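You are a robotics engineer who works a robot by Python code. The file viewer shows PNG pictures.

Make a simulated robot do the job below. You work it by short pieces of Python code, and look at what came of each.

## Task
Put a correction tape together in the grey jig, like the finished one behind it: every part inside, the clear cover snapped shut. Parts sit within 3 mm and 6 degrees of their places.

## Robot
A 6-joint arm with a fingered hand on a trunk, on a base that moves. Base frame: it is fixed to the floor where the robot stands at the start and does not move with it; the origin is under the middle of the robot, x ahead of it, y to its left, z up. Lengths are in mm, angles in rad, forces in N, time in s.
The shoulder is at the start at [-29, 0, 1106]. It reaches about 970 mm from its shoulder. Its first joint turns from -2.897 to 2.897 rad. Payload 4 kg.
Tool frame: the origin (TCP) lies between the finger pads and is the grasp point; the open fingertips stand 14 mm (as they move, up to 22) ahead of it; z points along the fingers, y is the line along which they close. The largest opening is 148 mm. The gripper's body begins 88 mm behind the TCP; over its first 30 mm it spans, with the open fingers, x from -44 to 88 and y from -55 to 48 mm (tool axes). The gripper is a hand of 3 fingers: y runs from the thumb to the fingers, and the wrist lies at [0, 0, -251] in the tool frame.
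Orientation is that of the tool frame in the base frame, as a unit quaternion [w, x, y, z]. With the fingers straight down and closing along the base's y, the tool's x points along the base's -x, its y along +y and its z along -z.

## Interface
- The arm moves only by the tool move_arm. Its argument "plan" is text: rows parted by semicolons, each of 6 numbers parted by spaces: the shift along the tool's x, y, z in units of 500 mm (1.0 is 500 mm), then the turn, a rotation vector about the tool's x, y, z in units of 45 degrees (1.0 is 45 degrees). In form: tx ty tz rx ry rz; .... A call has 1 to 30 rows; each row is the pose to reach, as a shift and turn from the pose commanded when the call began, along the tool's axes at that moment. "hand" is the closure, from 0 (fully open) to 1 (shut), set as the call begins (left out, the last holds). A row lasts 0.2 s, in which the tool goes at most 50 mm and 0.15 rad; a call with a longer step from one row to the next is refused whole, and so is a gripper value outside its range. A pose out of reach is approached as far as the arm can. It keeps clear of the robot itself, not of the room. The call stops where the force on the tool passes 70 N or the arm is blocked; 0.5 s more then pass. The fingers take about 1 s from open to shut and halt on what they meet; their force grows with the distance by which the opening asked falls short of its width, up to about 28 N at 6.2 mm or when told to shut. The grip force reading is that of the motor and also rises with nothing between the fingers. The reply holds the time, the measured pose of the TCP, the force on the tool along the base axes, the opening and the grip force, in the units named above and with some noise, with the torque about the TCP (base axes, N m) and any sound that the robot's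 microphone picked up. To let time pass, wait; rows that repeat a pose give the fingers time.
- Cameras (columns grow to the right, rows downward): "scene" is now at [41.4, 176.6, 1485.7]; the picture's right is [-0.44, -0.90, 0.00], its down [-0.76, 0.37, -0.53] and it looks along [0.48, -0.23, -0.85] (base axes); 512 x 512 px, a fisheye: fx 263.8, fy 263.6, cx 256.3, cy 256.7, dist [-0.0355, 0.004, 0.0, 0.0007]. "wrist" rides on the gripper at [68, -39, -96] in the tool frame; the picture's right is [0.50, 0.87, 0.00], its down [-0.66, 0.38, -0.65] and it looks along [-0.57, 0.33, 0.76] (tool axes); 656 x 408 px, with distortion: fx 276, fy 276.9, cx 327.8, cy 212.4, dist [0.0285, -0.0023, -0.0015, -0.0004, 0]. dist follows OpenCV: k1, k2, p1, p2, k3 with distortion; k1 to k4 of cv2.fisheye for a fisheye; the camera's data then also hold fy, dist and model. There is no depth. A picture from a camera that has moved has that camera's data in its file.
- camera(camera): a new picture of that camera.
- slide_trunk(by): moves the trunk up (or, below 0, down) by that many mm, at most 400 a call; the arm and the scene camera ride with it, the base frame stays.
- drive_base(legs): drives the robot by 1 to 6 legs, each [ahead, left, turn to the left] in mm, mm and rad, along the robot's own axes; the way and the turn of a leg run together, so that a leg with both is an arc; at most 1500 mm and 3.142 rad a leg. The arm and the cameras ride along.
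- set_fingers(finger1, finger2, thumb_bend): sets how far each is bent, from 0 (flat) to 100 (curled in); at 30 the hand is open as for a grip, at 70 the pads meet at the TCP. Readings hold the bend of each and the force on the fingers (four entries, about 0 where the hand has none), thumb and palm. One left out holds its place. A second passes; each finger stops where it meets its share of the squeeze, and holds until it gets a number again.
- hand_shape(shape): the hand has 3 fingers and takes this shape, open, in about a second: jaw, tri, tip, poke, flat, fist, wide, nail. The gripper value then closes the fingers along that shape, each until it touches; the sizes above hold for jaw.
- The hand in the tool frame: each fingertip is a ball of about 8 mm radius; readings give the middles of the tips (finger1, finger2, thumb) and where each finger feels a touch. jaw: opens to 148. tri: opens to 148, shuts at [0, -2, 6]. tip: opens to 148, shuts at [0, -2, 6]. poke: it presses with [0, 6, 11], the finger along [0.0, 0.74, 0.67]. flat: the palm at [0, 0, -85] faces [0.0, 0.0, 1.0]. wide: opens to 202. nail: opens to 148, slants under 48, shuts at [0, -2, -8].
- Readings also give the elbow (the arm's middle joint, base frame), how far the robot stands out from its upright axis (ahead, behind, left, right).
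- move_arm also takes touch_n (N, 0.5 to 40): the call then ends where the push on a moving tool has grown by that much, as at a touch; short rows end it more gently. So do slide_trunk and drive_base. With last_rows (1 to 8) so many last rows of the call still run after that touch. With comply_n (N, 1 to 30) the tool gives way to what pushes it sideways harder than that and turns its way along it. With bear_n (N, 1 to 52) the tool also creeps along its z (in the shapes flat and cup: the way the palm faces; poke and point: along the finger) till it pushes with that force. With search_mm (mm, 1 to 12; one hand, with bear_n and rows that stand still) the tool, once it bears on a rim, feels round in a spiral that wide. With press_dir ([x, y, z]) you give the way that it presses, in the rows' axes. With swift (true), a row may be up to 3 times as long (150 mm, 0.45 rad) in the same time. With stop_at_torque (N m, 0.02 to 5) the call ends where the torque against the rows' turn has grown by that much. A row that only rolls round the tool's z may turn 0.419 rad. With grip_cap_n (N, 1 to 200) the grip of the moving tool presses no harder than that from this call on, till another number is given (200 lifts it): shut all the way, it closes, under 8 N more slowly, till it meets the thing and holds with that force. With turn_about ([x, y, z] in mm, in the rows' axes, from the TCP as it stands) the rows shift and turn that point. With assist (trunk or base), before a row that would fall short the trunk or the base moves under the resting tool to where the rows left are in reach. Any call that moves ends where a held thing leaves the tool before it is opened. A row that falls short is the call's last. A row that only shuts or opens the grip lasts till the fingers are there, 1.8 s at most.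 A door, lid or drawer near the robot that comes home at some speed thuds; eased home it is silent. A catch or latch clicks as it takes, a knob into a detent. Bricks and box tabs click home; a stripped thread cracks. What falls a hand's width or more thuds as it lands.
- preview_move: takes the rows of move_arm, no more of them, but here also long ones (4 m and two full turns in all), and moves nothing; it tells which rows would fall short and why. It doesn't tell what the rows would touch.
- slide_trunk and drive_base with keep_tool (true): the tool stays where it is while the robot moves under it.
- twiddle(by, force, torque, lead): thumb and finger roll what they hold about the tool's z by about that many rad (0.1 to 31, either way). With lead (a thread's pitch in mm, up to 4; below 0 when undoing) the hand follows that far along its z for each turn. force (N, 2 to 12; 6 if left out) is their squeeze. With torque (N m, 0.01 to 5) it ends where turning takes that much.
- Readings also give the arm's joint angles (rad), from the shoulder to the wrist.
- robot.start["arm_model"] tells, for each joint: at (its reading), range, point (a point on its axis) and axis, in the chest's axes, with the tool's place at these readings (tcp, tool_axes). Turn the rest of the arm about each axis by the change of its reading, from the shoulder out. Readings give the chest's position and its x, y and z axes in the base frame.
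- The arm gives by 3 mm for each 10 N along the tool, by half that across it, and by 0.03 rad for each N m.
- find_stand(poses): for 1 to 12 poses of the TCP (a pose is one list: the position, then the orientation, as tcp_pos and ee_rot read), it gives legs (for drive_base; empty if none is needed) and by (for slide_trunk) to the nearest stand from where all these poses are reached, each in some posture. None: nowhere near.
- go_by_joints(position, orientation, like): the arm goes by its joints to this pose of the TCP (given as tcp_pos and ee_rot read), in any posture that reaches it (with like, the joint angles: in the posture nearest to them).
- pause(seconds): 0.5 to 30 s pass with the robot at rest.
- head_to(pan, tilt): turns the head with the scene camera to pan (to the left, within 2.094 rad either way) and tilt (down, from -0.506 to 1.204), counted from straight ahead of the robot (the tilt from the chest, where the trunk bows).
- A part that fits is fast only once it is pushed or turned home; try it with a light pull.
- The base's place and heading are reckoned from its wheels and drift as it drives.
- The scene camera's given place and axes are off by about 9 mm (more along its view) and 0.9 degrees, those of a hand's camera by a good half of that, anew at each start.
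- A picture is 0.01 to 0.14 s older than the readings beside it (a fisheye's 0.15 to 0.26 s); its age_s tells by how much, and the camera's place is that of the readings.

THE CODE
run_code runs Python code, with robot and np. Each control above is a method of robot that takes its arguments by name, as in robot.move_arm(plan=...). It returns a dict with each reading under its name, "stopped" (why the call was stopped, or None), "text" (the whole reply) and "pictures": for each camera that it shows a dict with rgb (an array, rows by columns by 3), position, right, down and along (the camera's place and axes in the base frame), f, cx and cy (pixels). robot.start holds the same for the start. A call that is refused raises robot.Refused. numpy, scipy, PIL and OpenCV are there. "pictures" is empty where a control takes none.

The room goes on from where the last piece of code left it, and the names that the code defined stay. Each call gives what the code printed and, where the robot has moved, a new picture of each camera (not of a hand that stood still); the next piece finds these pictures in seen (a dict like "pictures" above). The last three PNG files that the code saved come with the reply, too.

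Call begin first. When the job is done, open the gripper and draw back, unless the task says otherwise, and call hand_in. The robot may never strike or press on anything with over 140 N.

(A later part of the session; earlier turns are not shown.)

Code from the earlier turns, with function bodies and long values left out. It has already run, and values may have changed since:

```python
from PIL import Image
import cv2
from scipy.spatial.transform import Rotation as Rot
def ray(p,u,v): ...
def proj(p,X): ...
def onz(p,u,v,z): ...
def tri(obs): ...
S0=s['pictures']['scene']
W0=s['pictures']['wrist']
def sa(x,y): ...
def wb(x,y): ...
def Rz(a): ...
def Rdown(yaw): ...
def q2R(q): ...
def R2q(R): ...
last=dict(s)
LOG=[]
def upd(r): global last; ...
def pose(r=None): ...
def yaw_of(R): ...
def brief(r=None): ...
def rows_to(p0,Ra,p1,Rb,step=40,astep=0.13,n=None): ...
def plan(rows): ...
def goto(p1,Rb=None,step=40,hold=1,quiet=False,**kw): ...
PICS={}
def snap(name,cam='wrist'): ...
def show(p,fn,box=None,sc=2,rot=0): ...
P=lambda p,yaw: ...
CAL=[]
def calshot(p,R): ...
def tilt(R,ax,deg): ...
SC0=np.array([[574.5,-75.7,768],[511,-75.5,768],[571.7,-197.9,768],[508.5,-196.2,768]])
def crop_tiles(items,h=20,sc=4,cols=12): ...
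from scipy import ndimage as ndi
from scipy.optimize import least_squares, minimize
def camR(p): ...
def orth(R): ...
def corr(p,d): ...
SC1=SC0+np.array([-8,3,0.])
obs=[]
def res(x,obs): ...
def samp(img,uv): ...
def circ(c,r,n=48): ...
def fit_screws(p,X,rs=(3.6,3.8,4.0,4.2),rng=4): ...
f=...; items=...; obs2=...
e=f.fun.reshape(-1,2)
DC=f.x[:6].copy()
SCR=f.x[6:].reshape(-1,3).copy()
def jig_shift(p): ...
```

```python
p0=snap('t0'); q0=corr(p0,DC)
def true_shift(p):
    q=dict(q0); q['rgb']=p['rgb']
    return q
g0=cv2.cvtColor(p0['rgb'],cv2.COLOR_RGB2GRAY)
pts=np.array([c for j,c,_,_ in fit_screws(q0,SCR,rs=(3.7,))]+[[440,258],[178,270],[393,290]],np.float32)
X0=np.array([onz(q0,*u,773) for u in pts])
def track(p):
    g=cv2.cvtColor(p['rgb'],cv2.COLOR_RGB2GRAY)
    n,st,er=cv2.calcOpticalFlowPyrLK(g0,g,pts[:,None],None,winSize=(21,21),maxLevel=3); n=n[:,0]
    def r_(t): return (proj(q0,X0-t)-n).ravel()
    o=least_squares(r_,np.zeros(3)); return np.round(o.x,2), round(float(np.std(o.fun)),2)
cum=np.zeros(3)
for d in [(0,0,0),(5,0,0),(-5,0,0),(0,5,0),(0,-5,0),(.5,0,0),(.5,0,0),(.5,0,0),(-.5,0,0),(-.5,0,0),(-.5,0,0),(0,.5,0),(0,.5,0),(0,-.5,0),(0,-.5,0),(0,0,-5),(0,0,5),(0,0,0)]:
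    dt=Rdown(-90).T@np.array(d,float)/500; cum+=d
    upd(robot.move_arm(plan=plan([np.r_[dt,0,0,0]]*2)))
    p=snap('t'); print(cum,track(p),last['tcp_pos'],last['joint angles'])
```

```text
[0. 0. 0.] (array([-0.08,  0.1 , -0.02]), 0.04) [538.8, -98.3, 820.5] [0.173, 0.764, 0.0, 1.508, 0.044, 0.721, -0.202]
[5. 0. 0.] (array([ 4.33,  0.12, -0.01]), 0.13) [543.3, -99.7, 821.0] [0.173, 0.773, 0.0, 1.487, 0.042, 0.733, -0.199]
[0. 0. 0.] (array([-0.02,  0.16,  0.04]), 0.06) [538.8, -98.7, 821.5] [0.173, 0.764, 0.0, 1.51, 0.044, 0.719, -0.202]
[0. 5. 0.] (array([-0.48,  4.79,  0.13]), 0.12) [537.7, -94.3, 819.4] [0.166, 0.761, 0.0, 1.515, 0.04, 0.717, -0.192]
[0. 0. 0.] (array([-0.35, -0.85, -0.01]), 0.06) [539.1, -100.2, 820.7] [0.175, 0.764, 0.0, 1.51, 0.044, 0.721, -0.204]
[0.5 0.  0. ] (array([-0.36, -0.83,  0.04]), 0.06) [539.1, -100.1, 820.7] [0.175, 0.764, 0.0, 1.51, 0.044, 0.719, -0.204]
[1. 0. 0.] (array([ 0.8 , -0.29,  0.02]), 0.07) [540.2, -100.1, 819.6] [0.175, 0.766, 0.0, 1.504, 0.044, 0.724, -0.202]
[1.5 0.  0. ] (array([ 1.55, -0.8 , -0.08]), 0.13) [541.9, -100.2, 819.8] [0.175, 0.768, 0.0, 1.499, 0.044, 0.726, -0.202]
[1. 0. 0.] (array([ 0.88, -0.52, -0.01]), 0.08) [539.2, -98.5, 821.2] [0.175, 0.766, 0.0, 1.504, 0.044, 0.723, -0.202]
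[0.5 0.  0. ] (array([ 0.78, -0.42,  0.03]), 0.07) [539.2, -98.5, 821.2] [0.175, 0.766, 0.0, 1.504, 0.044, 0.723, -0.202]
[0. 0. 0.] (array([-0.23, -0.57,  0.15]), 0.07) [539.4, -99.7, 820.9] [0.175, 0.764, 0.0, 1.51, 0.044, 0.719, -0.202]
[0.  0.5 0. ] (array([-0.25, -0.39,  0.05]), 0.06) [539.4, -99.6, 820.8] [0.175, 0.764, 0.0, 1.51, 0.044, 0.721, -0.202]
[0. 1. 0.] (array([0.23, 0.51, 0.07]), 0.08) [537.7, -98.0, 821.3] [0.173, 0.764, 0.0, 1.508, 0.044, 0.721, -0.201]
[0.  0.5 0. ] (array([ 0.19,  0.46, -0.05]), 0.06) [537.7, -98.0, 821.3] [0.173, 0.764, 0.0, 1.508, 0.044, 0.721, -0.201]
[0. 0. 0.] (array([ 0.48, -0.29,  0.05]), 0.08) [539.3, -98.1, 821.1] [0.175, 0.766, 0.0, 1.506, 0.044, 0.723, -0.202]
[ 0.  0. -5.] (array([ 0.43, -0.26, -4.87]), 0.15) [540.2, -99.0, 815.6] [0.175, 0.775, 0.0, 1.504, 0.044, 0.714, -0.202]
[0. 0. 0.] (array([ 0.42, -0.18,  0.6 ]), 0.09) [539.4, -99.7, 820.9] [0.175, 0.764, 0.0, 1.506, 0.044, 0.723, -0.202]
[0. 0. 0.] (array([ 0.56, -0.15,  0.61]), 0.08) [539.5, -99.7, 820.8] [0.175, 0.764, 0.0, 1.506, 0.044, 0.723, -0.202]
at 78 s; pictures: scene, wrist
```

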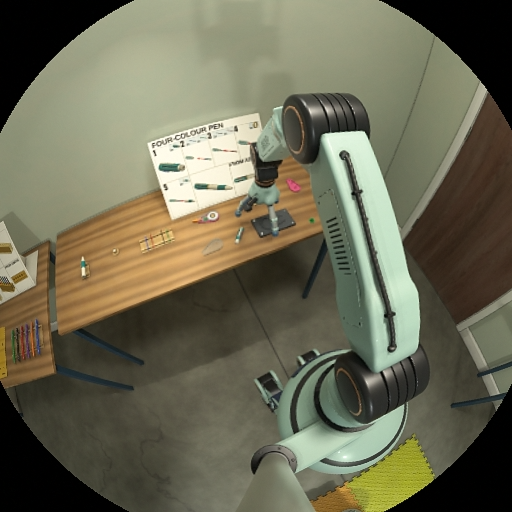

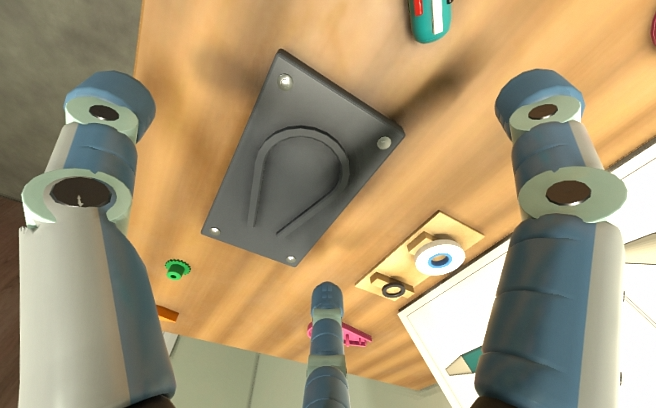

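```python
CMD={'p':np.array([539.3,-99.2,820.5]),'R':Rdown(-90),'n':6}
def cmd_reset(r=None):
    p,R=pose(r); CMD.update(p=p,R=R,n=1)
def cmd_filter(dist=0):
    p,R=pose()
    if dist>100: CMD['n']=min(CMD['n'],4)
    CMD['n']=min(CMD['n']+1,12); k=1/CMD['n']
    CMD['p']=CMD['p']+k*(p-CMD['p'])
    CMD['R']=CMD['R']@Rot.from_rotvec(k*Rot.from_matrix(CMD['R'].T@R).as_rotvec()).as_matrix()
def go(p1=None,Rb=None,step=40,hold=1,quiet=False,filt=True,d=None,n=None,**kw):
    p0,Ra=CMD['p'],CMD['R']
    if d is not None: p1=p0+np.array(d,float)
    if p1 is None: p1=p0
    p1=np.array(p1,float)
    if Rb is None: Rb=Ra
    if np.isscalar(Rb): Rb=Rdown(Rb)
    rows=rows_to(p0,Ra,p1,Rb,step,n=n); more=False
    if len(rows)>30: rows=rows[:28]; more=True
    else: rows+=[rows[-1]]*min(hold,30-len(rows))
    r=upd(robot.move_arm(plan=plan(rows),**kw))
    e=rows[-1]; pn=p0+Ra@e[:3]*500; Rn=Ra@Rot.from_rotvec(e[3:]*np.pi/4).as_matrix()
    if r['stopped'] or 'bear_n' in kw or 'comply_n' in kw:
        pm,Rm=pose(); CMD.update(p=pm,n=1)
        if np.linalg.norm(rows[-1][3:])>0.02 or 'comply_n' in kw: CMD['R']=Rm
    else:
        CMD.update(p=pn,R=Rn)
        if np.linalg.norm(pose()[0]-pn)>5 and filt: print('!! off by',pose()[0]-pn)
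        elif filt: cmd_filter(np.linalg.norm(pn-p0))
    extra=[l for l in r['text'].split('\n') if l.split(':')[0] not in KNOWN]
    if not quiet or r['stopped']: brief()
    if extra: print('  >>',extra)
    if more and not r['stopped']: return go(p1,Rb,step,hold,quiet,filt,**kw)
    return r
KNOWN={l.split(':')[0] for l in last['text'].split('\n')}|{'joints allow a turn about the tool\'s z of'}
print(KNOWN)
go([540,-100,860],-90)
ims=[]
for sh in ['tip','nail']:
    r=upd(robot.hand_shape(shape=sh)); print(sh,r['gripper_width'],r['fingertips'],r['bend'])
    for h in [0.5,0.65,0.72,0.8,0.87,0.93,1.0]:
        r=go(hand=h,quiet=True,filt=False,hold=2); print(h,r['gripper_width'],r['fingertips'],r['bend'],r['gripper_force'])
        if h in(0.72,0.87,1.0): ims.append(snap('%s%.2f'%(sh,h))['rgb'])
Image.fromarray(np.vstack([np.hstack([ims[i],ims[i+3]]) for i in range(3)])).save('a.png')
```

```text
{'tcp_pos', 'shape', 'ee_rot', 'robot x, y, heading', 'elbow', 'gripper_width', 'torque', 'chest axes', 'stands out', 'fingertips', 'bend', 'mean force', 'head pan, tilt', 'trunk travel left (down, up)', 'finger forces', 'gripper_force', 'chest position', 'time_s', "joints allow a turn about the tool's z of", 'ft_force', 'joint angles'}
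t 78.6 p [540.3 -99.7 860.7] yaw -90.2 zax [ 0.001  0.001 -1.   ] F [0.2, 0.2, 0.0] T [0.04, 0.01, 0.02] w 147.9 gf 0.0 stop None {}
tip 147.9 [[71.1, 40.8, 5.4], [-71.6, 41.3, 5.8], [-0.2, -82.1, 5.6]] [30.0, 30.0, 30.0]
0.5 73.0 [[38.5, 23.3, 6.4], [-38.4, 23.0, 6.6], [-1.0, -45.1, 6.3]] [50.0, 50.0, 50.0] 0.0
0.65 50.5 [[28.1, 17.2, 6.0], [-28.9, 16.9, 5.7], [-0.1, -33.6, 6.8]] [56.0, 56.0, 56.0] 0.1
0.72 38.6 [[24.2, 14.2, 5.6], [-24.0, 13.8, 6.3], [-0.1, -27.9, 6.9]] [59.0, 59.0, 60.0] 0.0
0.8 28.2 [[19.0, 10.9, 6.4], [-19.3, 10.4, 6.2], [0.1, -22.8, 6.2]] [63.0, 63.0, 62.0] 0.1
0.87 18.9 [[15.1, 8.0, 5.5], [-15.2, 7.9, 6.2], [-0.2, -18.2, 6.0]] [65.0, 65.0, 65.0] 0.0
0.93 10.5 [[12.2, 5.7, 6.9], [-12.5, 5.8, 6.3], [0.1, -13.4, 5.9]] [67.0, 67.0, 67.0] 0.1
1.0 0.0 [[5.3, 3.7, 5.6], [-4.0, 2.3, 4.8], [-0.4, -6.5, 5.3]] [71.0, 71.0, 71.0] 27.6
nail 141.0 [[65.0, 36.4, 9.0], [-63.7, 36.7, 8.6], [0.5, -78.6, 7.5]] [34.0, 34.0, 32.0]
0.5 71.5 [[38.3, 22.7, 5.2], [-37.7, 22.3, 5.7], [-0.3, -44.2, 4.7]] [51.0, 50.0, 50.0] 0.0
0.65 51.1 [[29.4, 16.4, -6.0], [-28.9, 17.8, -6.3], [-0.1, -32.6, -4.7]] [59.0, 59.0, 49.0] 0.1
0.72 40.3 [[25.1, 14.4, -8.3], [-24.4, 13.2, -7.8], [-0.5, -29.1, -8.2]] [63.0, 63.0, 52.0] 0.0
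0.8 28.1 [[19.2, 11.5, -9.0], [-18.8, 11.5, -8.2], [0.4, -22.7, -9.2]] [68.0, 68.0, 55.0] 0.0
0.87 18.5 [[15.1, 8.0, -7.8], [-15.0, 8.3, -8.1], [-0.2, -17.8, -8.3]] [71.0, 71.0, 58.0] 0.0
0.93 9.4 [[11.7, 5.5, -7.8], [-10.7, 6.0, -7.9], [-0.2, -13.2, -7.6]] [72.0, 73.0, 61.0] 0.1
1.0 0.3 [[5.9, 2.6, -9.1], [-5.1, 4.1, -8.6], [0.8, -5.8, -8.8]] [75.0, 75.0, 84.0] 27.8
at 100 s; pictures: scene, wrist, a.png
```

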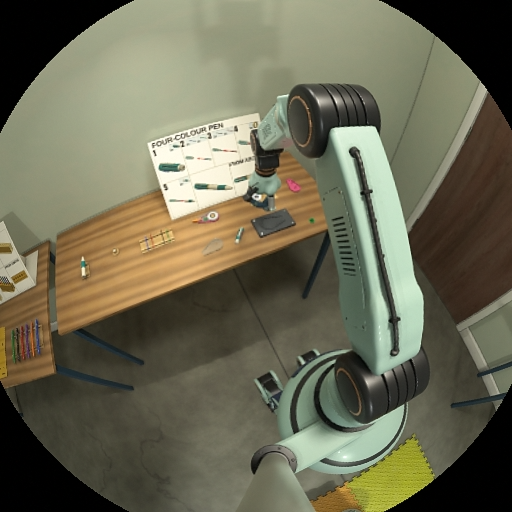

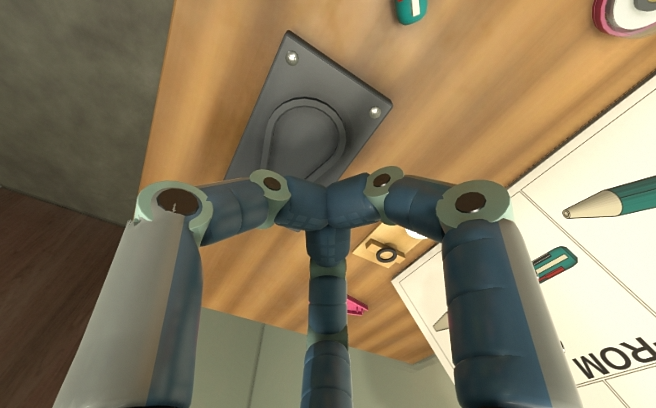

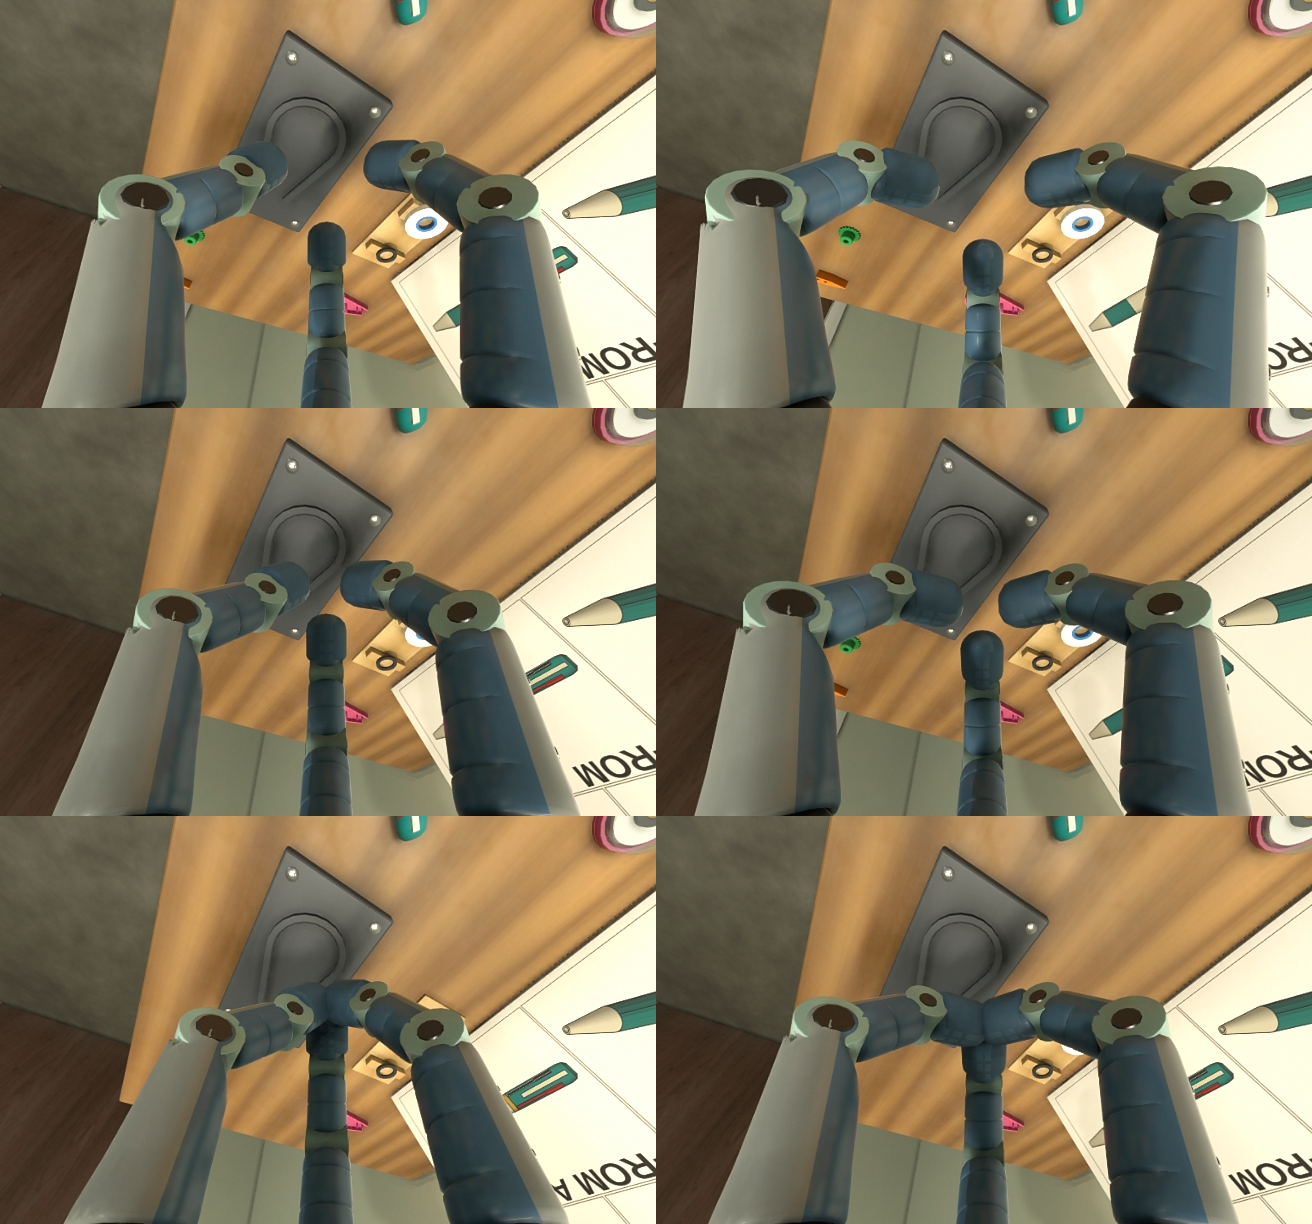

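```python
ms=[];mr=[]
for n,p in PICS.items():
    t,R=p['tcp']; ms.append(R.T@(p['position']-t)); mr.append(R.T@orth(camR(p)))
MP0=np.mean(ms,0); MR0=orth(np.mean(mr,0)); print(MP0,np.std(ms,0),MR0)
MP=MP0+MR0@DC[:3]; MR=MR0@Rot.from_rotvec(DC[3:]).as_matrix()
def C(n): return corr(PICS[n],DC)
def px(box,sc,x,y): return (box[0]+x/sc-.5,box[1]+y/sc-.5)
s1=lambda x,y:(C('sample1'),*px((228,80),5,x,y)); s2=lambda x,y:(C('sample2'),*px((250,30),4,x,y)); s3=lambda x,y:(C('sample3'),*px((230,120),4,x,y))
for n,o in [('bigpin',[s1(517,383),s2(246,640),s3(191,551)]),('smallpin',[s1(674,199),s2(377,490),s3(281,460)]),('nosetop',[s2(684,125),s3(478,245)]),('nosebot',[s2(654,97),s3(470,207)]),('h1',[s1(786,48),s2(475,363),s3(349,378)]),('h2',[s2(524,303),s3(380,345)]),('shellbot',[s2(487,200),s3(355,258)]),('spool',[s1(517,353),s2(248,609),s3(194,527)]),('ring',[s1(518,367),s2(248,624),s3(193,539)]),('yhub',[s1(517,373),s2(247,629),s3(192,543)]),('ghub',[s1(674,189),s2(377,479),s3(281,450)])]:
    print(n,tri(o))
r1=lambda x,y:(C('rack1'),*px((250,60),4,x,y)); r2=lambda x,y:(C('rack2'),*px((250,120),4,x,y))
for n,o in [('spool',[r1(505,334),r2(356,457)]),('ring',[r1(279,603),r2(197,613)]),('plate',[r1(794,187),r2(579,337)]),('plate2',[r1(77,602),r2(37,600)]),('barbot',[r1(175,489),r2(110,526)]),('bartop',[r1(167,521),r2(105,557)]),('board',[r1(358,798),r2(350,668)])]:
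    print(n,tri(o))
c1=lambda x,y:(C('cover1'),*px((200,50),4,x,y)); c2=lambda x,y:(C('cover2'),*px((170,120),4,x,y))
for n,o in [('hole1',[c1(495,501),c2(420,504)]),('hole2',[c1(550,313),c2(441,388)]),('nb',[c1(558,10),c2(429,194)]),('nb2',[c1(683,47),c2(525,214)])]:
    print(n,tri(o))
def ortho(p,c,z,half=50,ppm=8,grid=10):
    n=int(2*half*ppm); a=(np.arange(n)+.5)/ppm-half
    Y,X=np.meshgrid(c[1]-a,c[0]-a)
    uv=proj(p,np.c_[X.ravel(),Y.ravel(),np.full(X.size,z)]).reshape(n,n,2).astype(np.float32)
    im=cv2.remap(p['rgb'],uv[...,0],uv[...,1],cv2.INTER_CUBIC)
    if grid:
        for k in range(-int(half//grid),int(half//grid)+1):
            for l in range(-int(half//grid),int(half//grid)+1):
                cv2.drawMarker(im,(int((half+k*grid)*ppm),int((half+l*grid)*ppm)),(0,0,255) if k or l else (255,0,0),cv2.MARKER_CROSS,7,1)
    return im
Image.fromarray(ortho(C('sample2'),(655,70),776,half=60,ppm=9)).save('a.png')
```

```text
[ 67.195 -39.133 -95.609] [0.974 0.834 0.703] [[ 0.5   -0.655 -0.566]
 [ 0.866  0.379  0.327]
 [-0.    -0.654  0.757]]
bigpin (array([655.275,  41.829, 772.734]), [0.8, 1.7, 1.0])
smallpin (array([658.396,  70.293, 773.77 ]), [0.8, 1.8, 0.9])
nosetop (array([663.584, 118.496, 771.877]), [1.2, 1.2])
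nosebot (array([662.533, 118.588, 763.357]), [1.5, 1.5])
h1 (array([660.473,  88.305, 770.924]), [0.7, 1.7, 1.1])
h2 (array([660.638,  96.744, 771.684]), [1.4, 1.4])
shellbot (array([653.718, 101.476, 760.944]), [1.4, 1.4])
spool (array([654.314,  43.872, 769.161]), [0.7, 1.9, 1.1])
ring (array([654.802,  43.106, 771.136]), [0.7, 1.8, 1.1])
yhub (array([654.946,  42.562, 771.566]), [0.8, 1.8, 1.0])
ghub (array([658.132,  70.81 , 772.22 ]), [0.9, 1.8, 0.8])
spool (array([ 663.51 , -137.279,  775.777]), [1.0, 1.0])
ring (array([ 662.091, -193.118,  771.13 ]), [0.9, 0.9])
plate (array([ 689.342, -108.221,  760.504]), [0.6, 0.6])
plate2 (array([ 636.183, -214.476,  764.109]), [1.0, 1.0])
barbot (array([ 640.298, -186.682,  763.747]), [0.8, 0.8])
bartop (array([ 640.658, -188.372,  769.712]), [1.0, 1.0])
board (array([ 779.61 , -338.793,  658.727]), [8.2, 8.2])
hole1 (array([535.901,  74.062, 766.816]), [0.2, 0.2])
hole2 (array([528.329, 101.462, 767.461]), [0.3, 0.3])
nb (array([513.789, 128.202, 759.4  ]), [0.2, 0.2])
nb2 (array([527.499, 132.   , 759.462]), [0.4, 0.4])
at 100 s; pictures: a.png
```

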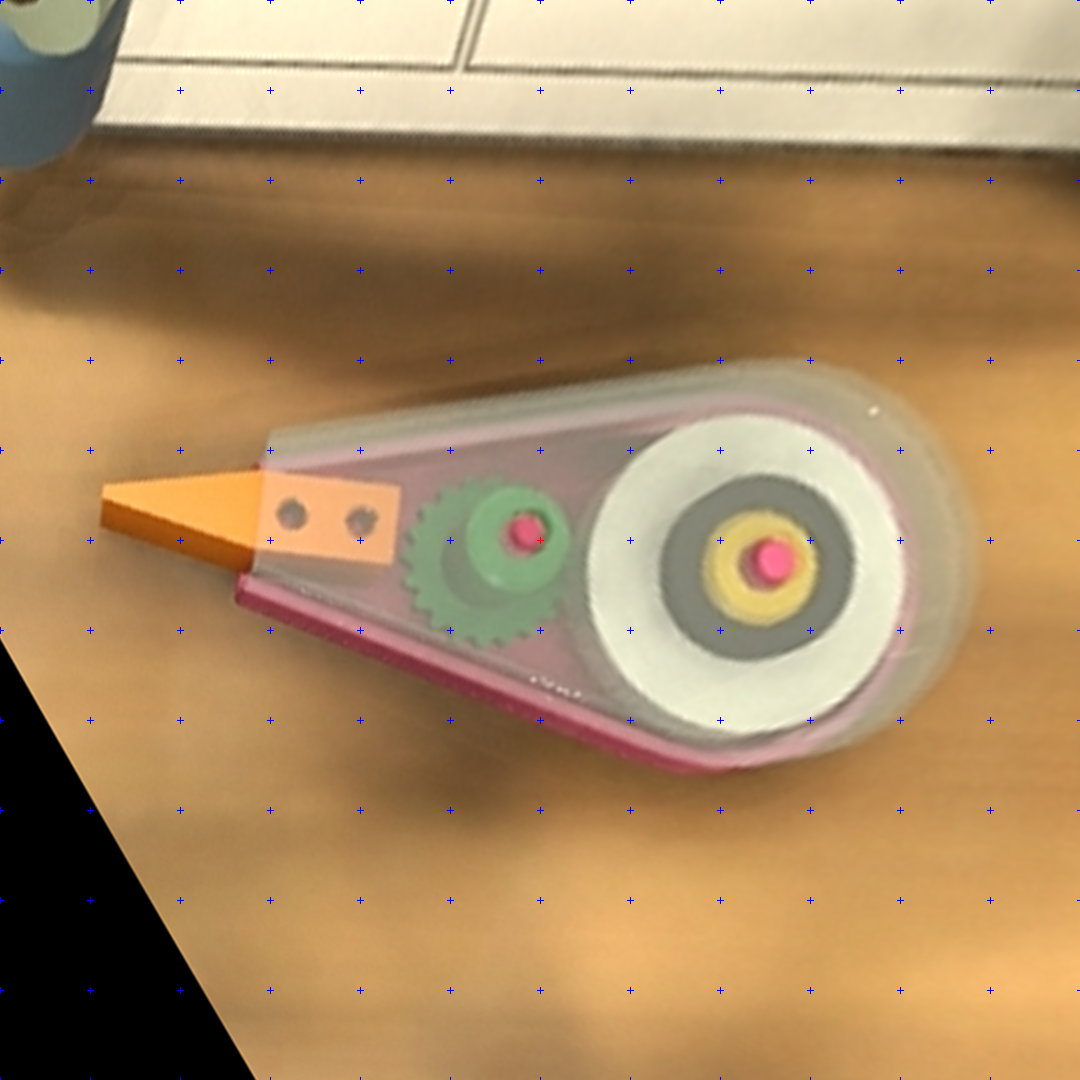

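```python
def toolcam(p,t=None,R=None):
    q=dict(p); t=CMD['p'] if t is None else t; R=CMD['R'] if R is None else R
    q['position']=t+R@MP; q['right'],q['down'],q['along']=(R@MR).T; return q
def shot(name):
    p=snap(name); a=corr(p,DC); b=toolcam(p); w=0.65 if CMD['n']>=3 else 0.3
    q=dict(a); q['position']=w*b['position']+(1-w)*a['position']; q['right'],q['down'],q['along']=orth(w*camR(b)+(1-w)*camR(a)).T
    q['cmd']=(CMD['p'].copy(),CMD['R'].copy()); V[name]=q; return q
V={}
upd(robot.hand_shape(shape='tip'))
go([590,-330,860],-30,hand=0.0)
p=shot('y1'); show(p,'a.png',box=(200,180,500,408),sc=4,rot=180)
go([560,-400,900],-10)
p=shot('y2'); show(p,'b.png',box=(200,180,500,408),sc=4,rot=180)
```

```text
t 103.7 p [ 587.5 -329.3  859.3] yaw -30.3 zax [ 0.004 -0.001 -1.   ] F [-0.3, -0.7, 0.6] T [0.01, 0.0, 0.02] w 146.1 gf 0.0 stop None {}
t 104.8 p [ 558.9 -399.4  900.3] yaw -10.0 zax [ 0.002  0.002 -1.   ] F [-0.8, -0.4, 0.2] T [0.02, 0.02, -0.01] w 146.1 gf 0.0 stop None {}
at 105 s; pictures: scene, wrist, a.png, b.png
```

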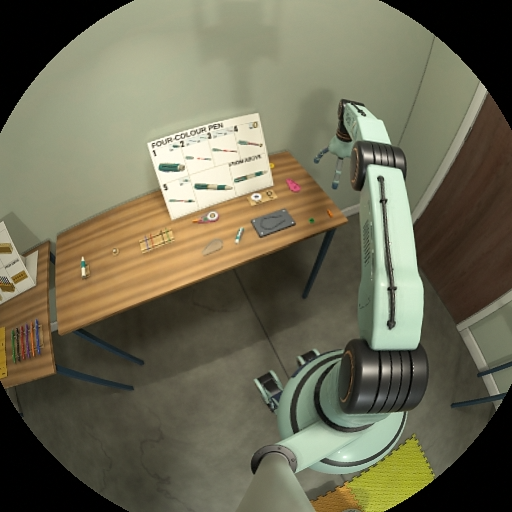

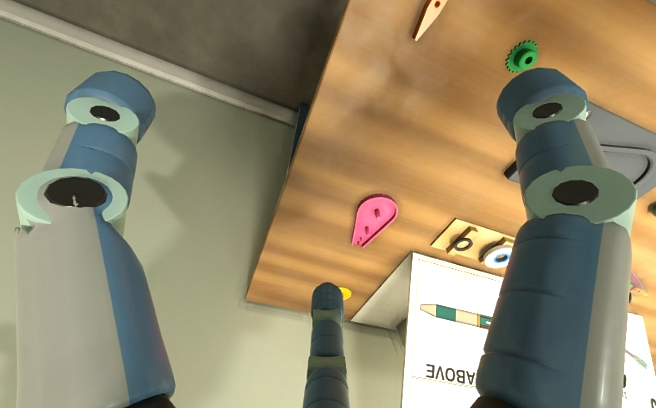

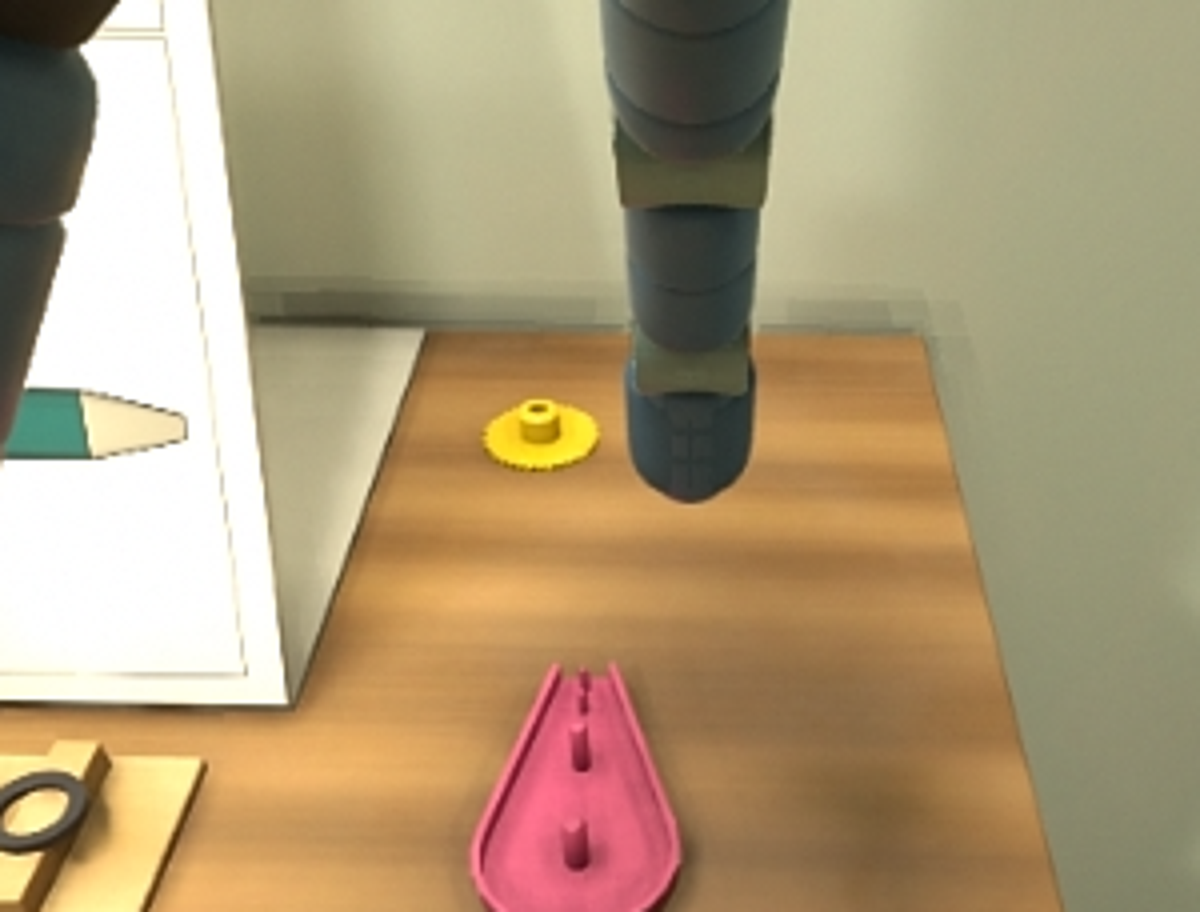

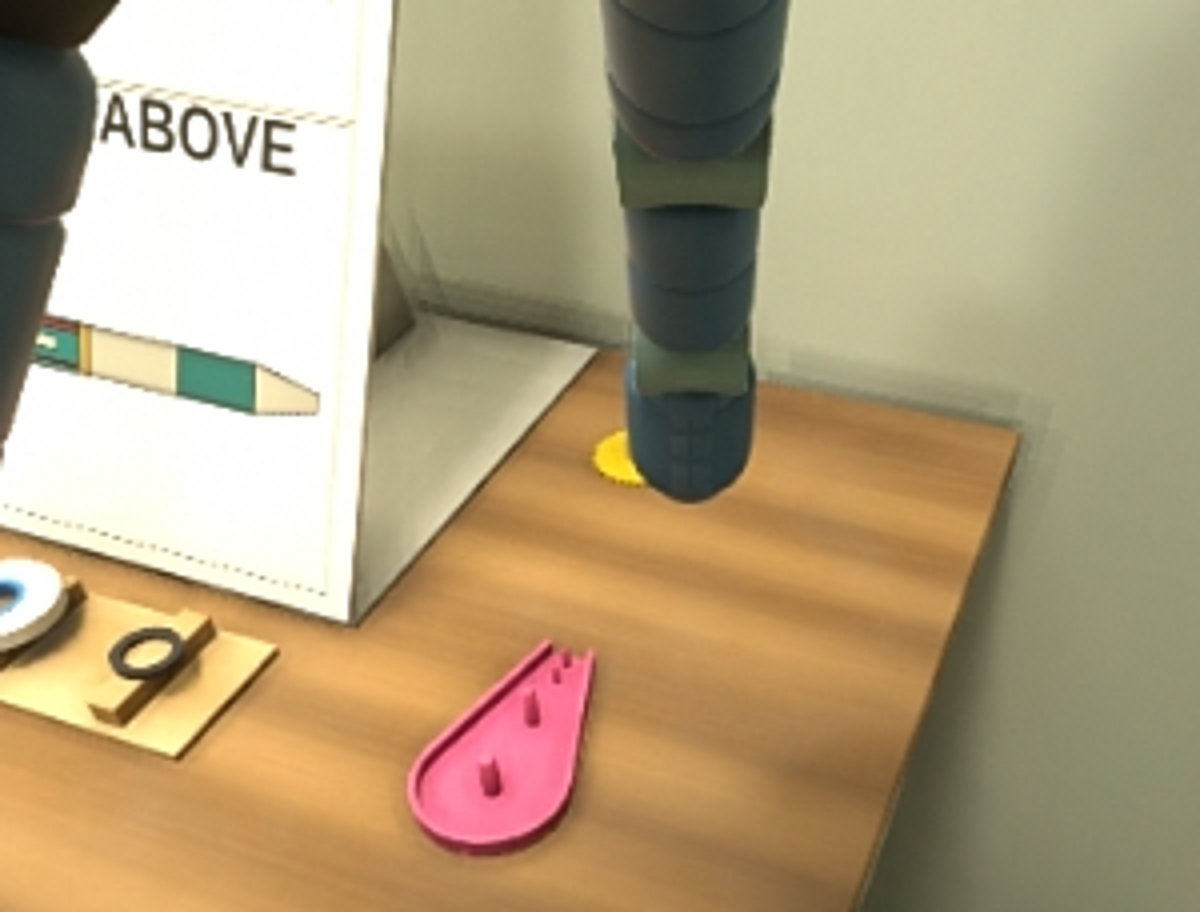

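```python
ya=lambda x,y:(V['y1'],*wb(x,y)); yb=lambda x,y:(V['y2'],*wb(x,y))
for n,a,b in [('boardfoot',(293,708),(355,627)),('boardrear',(425,330),(600,349)),('tablecorner',(925,337),(1020,433)),('bigpinbase',(577,860),(491,788)),('plate',(206,762),(279,648))]:
    print(n,tri([ya(*a),yb(*b)]),onz(*ya(*a),760),onz(*yb(*b),760))
print('yellow',onz(*ya(540,435),762))
print('board top right', tri([(S0,*sa(643,65)),yb(394,0)]))
o,d=ray(S0,*sa(643,65)); 
for y in (-230,-240,-250): print(o+d*(y-o[1])/d[1])
print('front',onz(W0,*wb(1020,888),760),onz(W0,*wb(20,450),760))
print('room corner',onz(S0,375,207,0),onz(S0,412,262,0),onz(S0,455,325,0),'leg',onz(S0,305,298,0))
show(S0,'a.png',box=(220,300,460,512),sc=4)
show(PICS['cal4'],'b.png',box=(200,230,460,408),sc=4,rot=180)
show(PICS['cal7'],'c.png',box=(0,100,330,408),sc=3,rot=180)
```

```text
boardfoot (array([ 706.336, -231.627,  759.587]), [0.6, 0.6]) [ 706.709 -231.544  760.   ] [ 705.196 -232.389  760.   ]
boardrear (array([ 902.44 , -234.636,  757.828]), [0.6, 0.6]) [ 899.499 -235.228  760.   ] [ 897.43  -237.017  760.   ]
tablecorner (array([ 893.525, -416.258,  759.243]), [0.4, 0.4]) [ 892.947 -415.982  760.   ] [ 891.412 -416.405  760.   ]
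bigpinbase (array([ 657.033, -305.584,  762.242]), [0.2, 0.2]) [ 659.011 -305.277  760.   ] [ 658.386 -304.508  760.   ]
plate (array([ 687.987, -215.543,  760.606]), [0.1, 0.1]) [ 688.727 -215.114  760.   ] [ 688.319 -215.106  760.   ]
yellow [ 827.02  -283.193  762.   ]
board top right (array([ 849.336, -227.427,  962.462]), [70.1, 70.1])
[ 852.808 -230.    1038.542]
[ 872.764 -240.    1027.544]
[ 892.72  -250.    1016.547]
front [ 420.687 -405.417  760.   ] [427.881 235.277 760.   ]
room corner [  879.967 -1346.25      0.   ] [  315.843 -1269.492     0.   ] [ -286.315 -1271.952     0.   ] leg [ 474.461 -371.649    0.   ]
at 105 s; pictures: a.png, b.png, c.png
```

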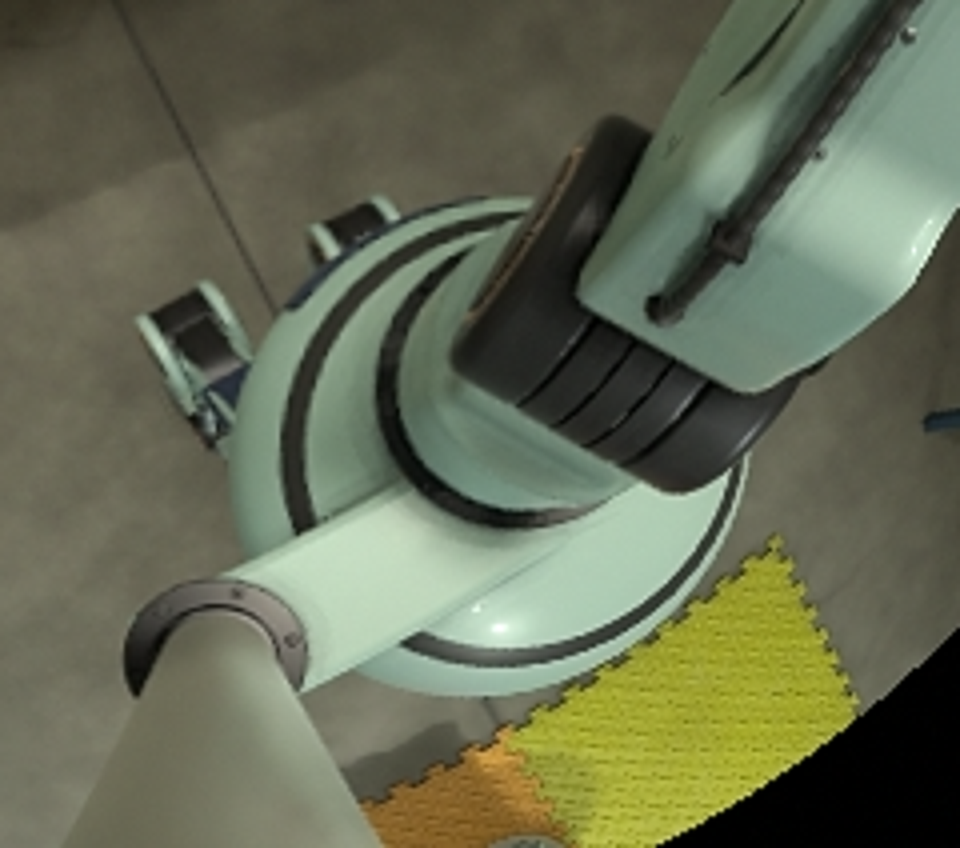

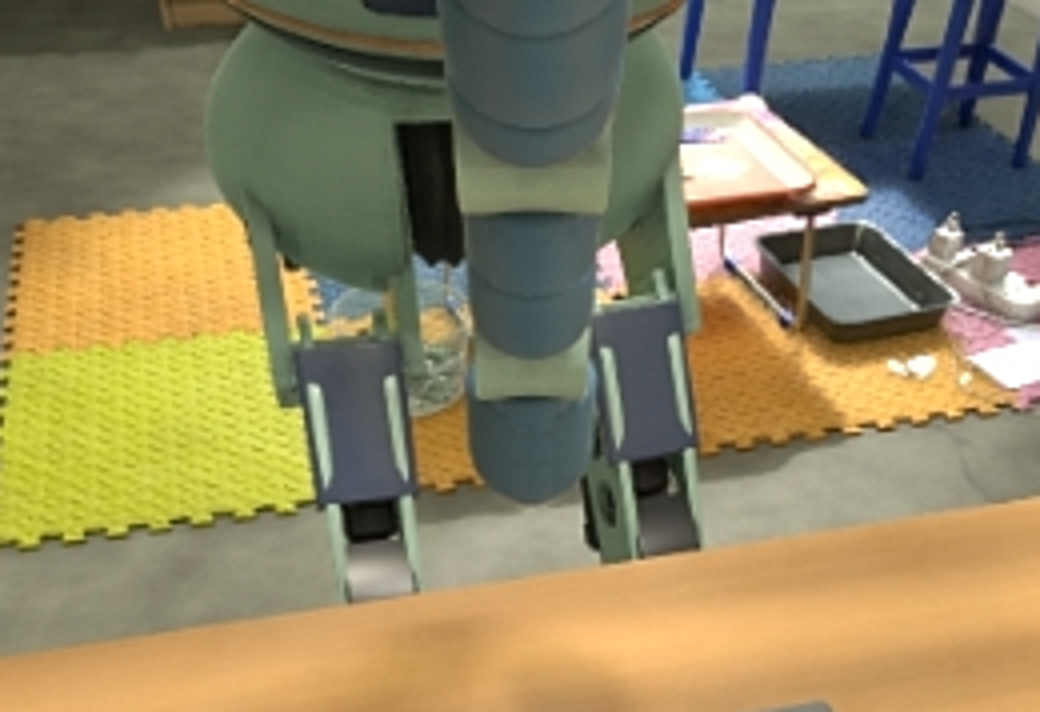

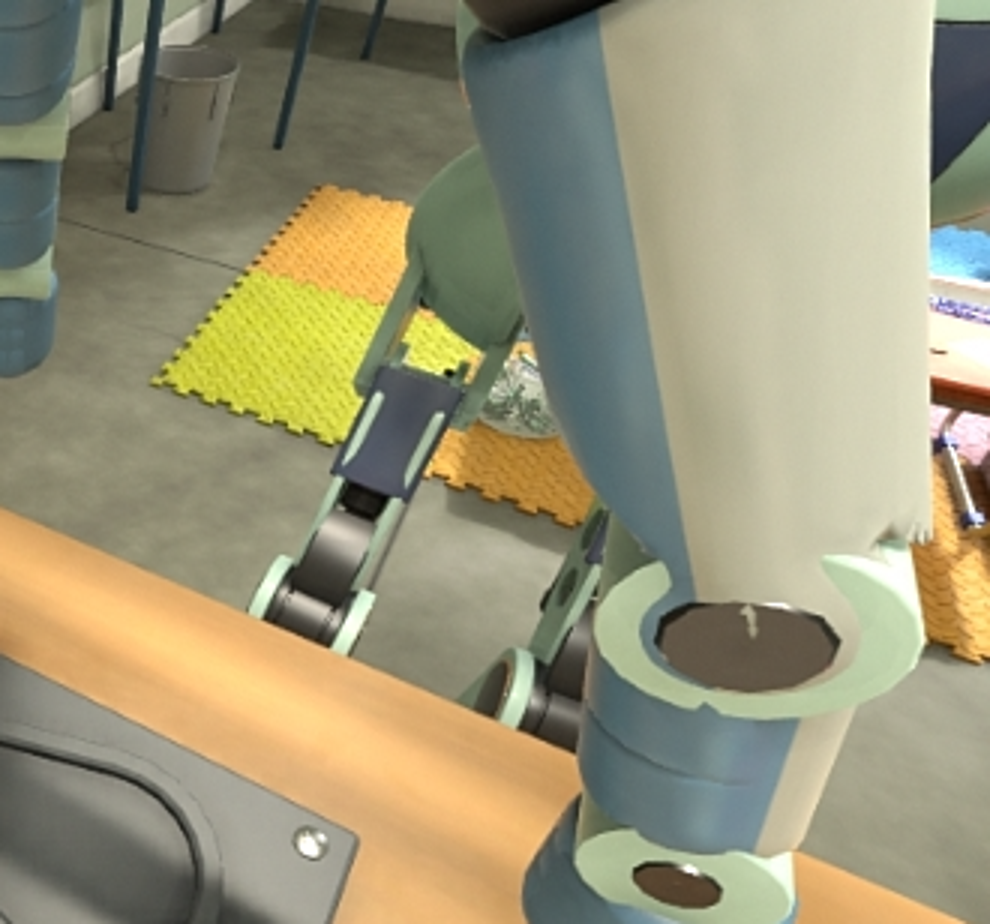

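```python
seenv=set()
for l in LOG:
    if 'stands out' in l:
        k=tuple(np.round(np.array(l['tcp_pos'])/40))
        if k not in seenv: seenv.add(k); print(l['tcp_pos'],round(yaw_of(q2R(l['ee_rot']))),l['shape'],l['gripper_width'],l['stands out'])
Rt=tilt(Rdown(-30),[1,0,0],8)
print(Rt[:,2])
for ps in [[[827,-283,775]+R2q(Rt)],[[827,-283,775]+R2q(Rt),[827,-300,830]+R2q(Rt),P([533,-138,780],0),P([490,-270,770],0),P([533,93,770],0)]]:
    print(robot.find_stand(poses=[[float(x) for x in p] for p in ps])['text'])
go([500,-250,950],-30,hand=0.85)
print(last['stands out'])
go([520,0,950],-30)
print(last['stands out'])
upd(robot.head_to(pan=-0.3,tilt=0.75))
p=snap('arm','scene'); show(p,'a.png',box=(130,130,400,400),sc=4)
```

```text
[501.0, -151.4, 899.3] 0 jaw 147.9 [583.0, 289.0, 352.0, 260.0]
[558.8, 1.2, 858.5] -90 jaw 147.9 [612.0, 289.0, 353.0, 260.0]
[649.5, 46.0, 824.8] -90 jaw 147.9 [703.0, 289.0, 352.0, 260.0]
[656.5, 57.3, 797.4] -90 jaw 147.9 [710.0, 289.0, 353.0, 260.0]
[651.4, 118.9, 799.1] -90 jaw 147.9 [703.0, 289.0, 352.0, 260.0]
[639.0, 101.8, 837.8] -90 jaw 147.9 [691.0, 289.0, 353.0, 260.0]
[627.6, -140.6, 829.8] -90 jaw 147.9 [681.0, 289.0, 353.0, 260.0]
[648.4, -160.8, 805.0] -90 jaw 147.9 [702.0, 289.0, 353.0, 260.0]
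[632.7, -98.2, 804.9] -90 jaw 147.9 [685.0, 289.0, 352.0, 260.0]
[620.1, -270.8, 805.5] -90 jaw 147.9 [672.0, 289.0, 353.0, 354.0]
[495.8, -292.2, 809.1] -90 jaw 147.9 [556.0, 289.0, 353.0, 374.0]
[518.2, -99.8, 836.4] -90 jaw 147.9 [572.0, 289.0, 352.0, 260.0]
[535.2, 86.6, 840.6] -90 jaw 147.9 [587.0, 289.0, 353.0, 260.0]
[533.3, 83.8, 801.2] -90 jaw 147.9 [587.0, 289.0, 353.0, 260.0]
[535.2, 150.6, 800.3] -90 jaw 147.9 [592.0, 289.0, 352.0, 260.0]
[536.5, 100.9, 850.3] -90 jaw 147.9 [591.0, 289.0, 353.0, 260.0]
[537.8, -135.3, 848.9] -90 jaw 147.9 [593.0, 289.0, 353.0, 260.0]
[540.0, -134.0, 810.7] -90 jaw 147.9 [595.0, 289.0, 353.0, 260.0]
[539.0, -136.8, 809.6] -180 jaw 147.9 [635.0, 289.0, 353.0, 260.0]
[538.0, -135.0, 861.2] 90 jaw 147.9 [629.0, 289.0, 353.0, 260.0]
[542.6, -134.8, 859.8] -180 jaw 147.9 [636.0, 289.0, 353.0, 260.0]
[540.0, -60.5, 819.8] -90 jaw 147.9 [593.0, 289.0, 352.0, 260.0]
[539.7, -98.3, 819.3] -90 jaw 147.9 [593.0, 289.0, 353.0, 260.0]
[540.3, -94.9, 820.5] -90 jaw 147.9 [593.0, 289.0, 353.0, 260.0]
[540.3, -99.7, 860.7] -90 jaw 147.9 [594.0, 289.0, 353.0, 260.0]
[587.5, -329.3, 859.3] -30 tip 146.1 [679.0, 289.0, 353.0, 413.0]
[558.9, -399.4, 900.3] -10 tip 146.1 [647.0, 289.0, 353.0, 491.0]
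[ 0.     0.139 -0.99 ]
legs: [[375.0, -75.0, 0.0]]
by: -100.0
legs: [[300.0, -75.0, 0.0]]
by: 0.0
t 106.4 p [ 500.1 -251.5  950.9] yaw -30.1 zax [-0.005 -0.003 -1.   ] F [-0.3, -0.4, -0.4] T [0.01, 0.01, 0.0] w 55.2 gf 0.1 stop None {}
[568.0, 289.0, 353.0, 322.0]
t 108.7 p [520.5   0.7 947.4] yaw -30.1 zax [ 0.  0. -1.] F [-0.1, 0.3, 0.2] T [0.02, -0.01, 0.0] w 22.4 gf 0.1 stop None {}
[582.0, 289.0, 352.0, 260.0]
at 110 s; pictures: scene, wrist, a.png
```

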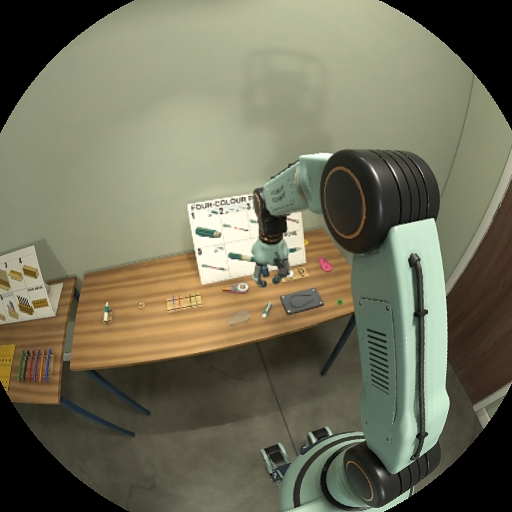

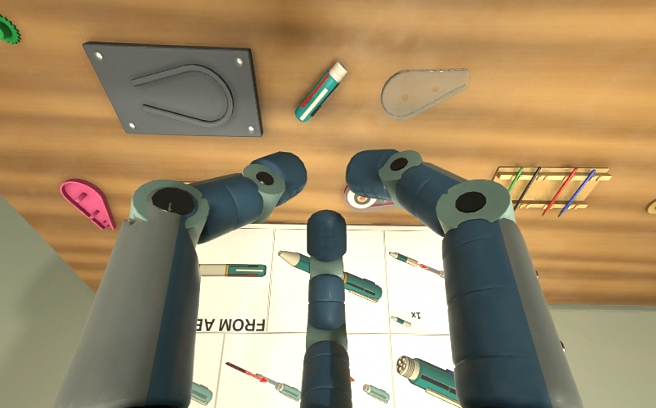

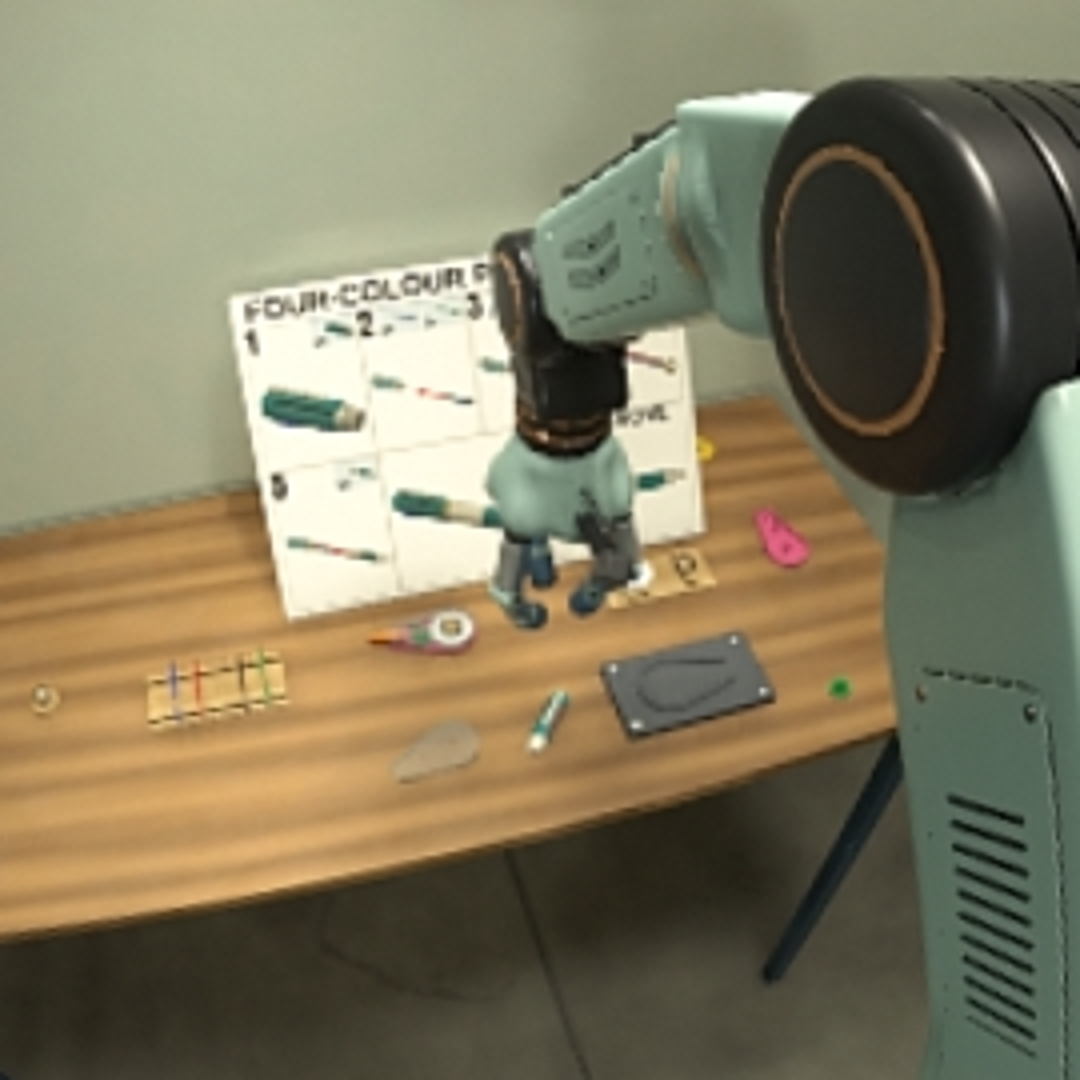

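```python
go([590,-300,900],-30,hand=0.75)
r=upd(robot.drive_base(legs=[[250,-80,0]],keep_tool=True)); print(r['text'])
cmd_reset()
upd(robot.head_to(pan=-0.55,tilt=0.85))
```

```text
t 112.0 p [ 586.4 -301.1  898.9] yaw -30.0 zax [ 0.001  0.002 -1.   ] F [-0.9, 0.3, 0.2] T [0.0, -0.02, 0.04] w 37.3 gf 0.1 stop None {}
time_s: 117.7
tcp_pos: [584.1, -300.3, 898.9]
ee_rot: [0.0, 0.259, 0.966, 0.0]
ft_force: [0.8, 0.3, -0.3]
torque: [-0.05, -0.02, 0.02]
gripper_width: 37.3
gripper_force: 0.0
shape: tip
bend: [60.0, 60.0, 60.0]
finger forces: [0.0, 0.0, 0.1, 0.1, 0.1, 0.1]
fingertips: [[22.7, 13.3, 6.5], [-23.4, 12.7, 5.8], [-0.2, -25.9, 5.7]]
joint angles: [0.555, 0.358, 0.0, 2.08, 0.145, 0.581, -1.717]
elbow: [405.3, -169.5, 1418.8]
trunk travel left (down, up): [-257.0, 60.0]
robot x, y, heading: [246.6, -78.1, -0.004]
stands out: [404.0, 289.0, 355.0, 284.0]
chest position: [187.5, -79.8, 1109.0]
chest axes: [[0.9889, 0.0007, -0.1485], [-0.0008, 1.0, -0.0002], [0.1485, 0.0003, 0.9889]]
head pan, tilt: [-0.3, 0.752]
at 119 s; pictures: scene, wrist
```

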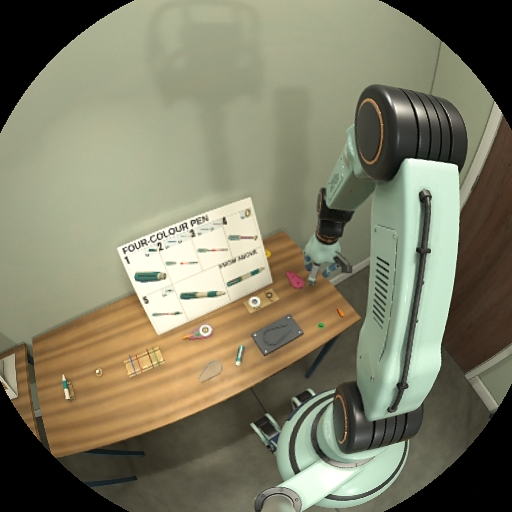

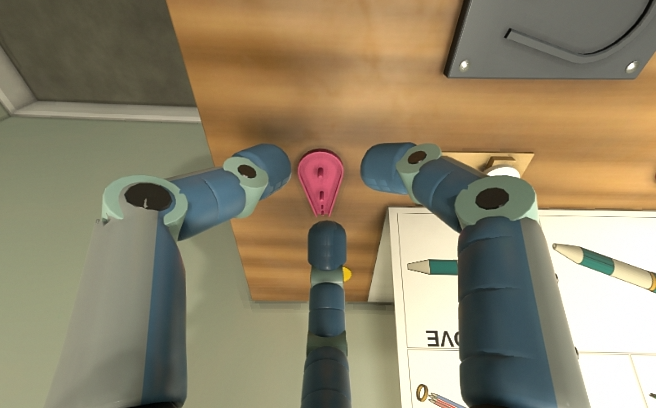

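```python
Rt=tilt(Rdown(0),[1,0,0],5)
go([680,-340,860],Rt,hand=0.72)
go([770,-335,830],Rt)
p=shot('y3')
go([805,-310,810],Rt,touch_n=4)
p=shot('y4'); show(p,'a.png',box=(248,100,448,280),sc=5)
print(last['stands out'],last['joint angles'],last['chest position'])
```

```text
t 120.5 p [ 679.2 -340.7  860.4] yaw 0.0 zax [ 0.002  0.092 -0.996] F [-0.3, 0.1, -0.2] T [0.01, 0.03, 0.02] w 41.0 gf 0.1 stop None {}
t 121.7 p [ 770.2 -332.1  830.6] yaw 0.0 zax [ 0.002  0.088 -0.996] F [-0.6, 0.4, 0.1] T [-0.01, 0.02, 0.03] w 41.0 gf 0.0 stop None {}
t 124.1 p [ 806.9 -309.1  809.8] yaw 0.0 zax [ 0.002  0.088 -0.996] F [0.0, 0.5, 0.0] T [-0.03, -0.01, 0.0] w 41.0 gf 0.1 stop None {}
[624.0, 289.0, 359.0, 309.0] [0.405, 0.944, 0.0, 1.173, 0.176, 0.927, -2.08] [187.7, -80.0, 1109.1]
at 124 s; pictures: scene, wrist, a.png
```

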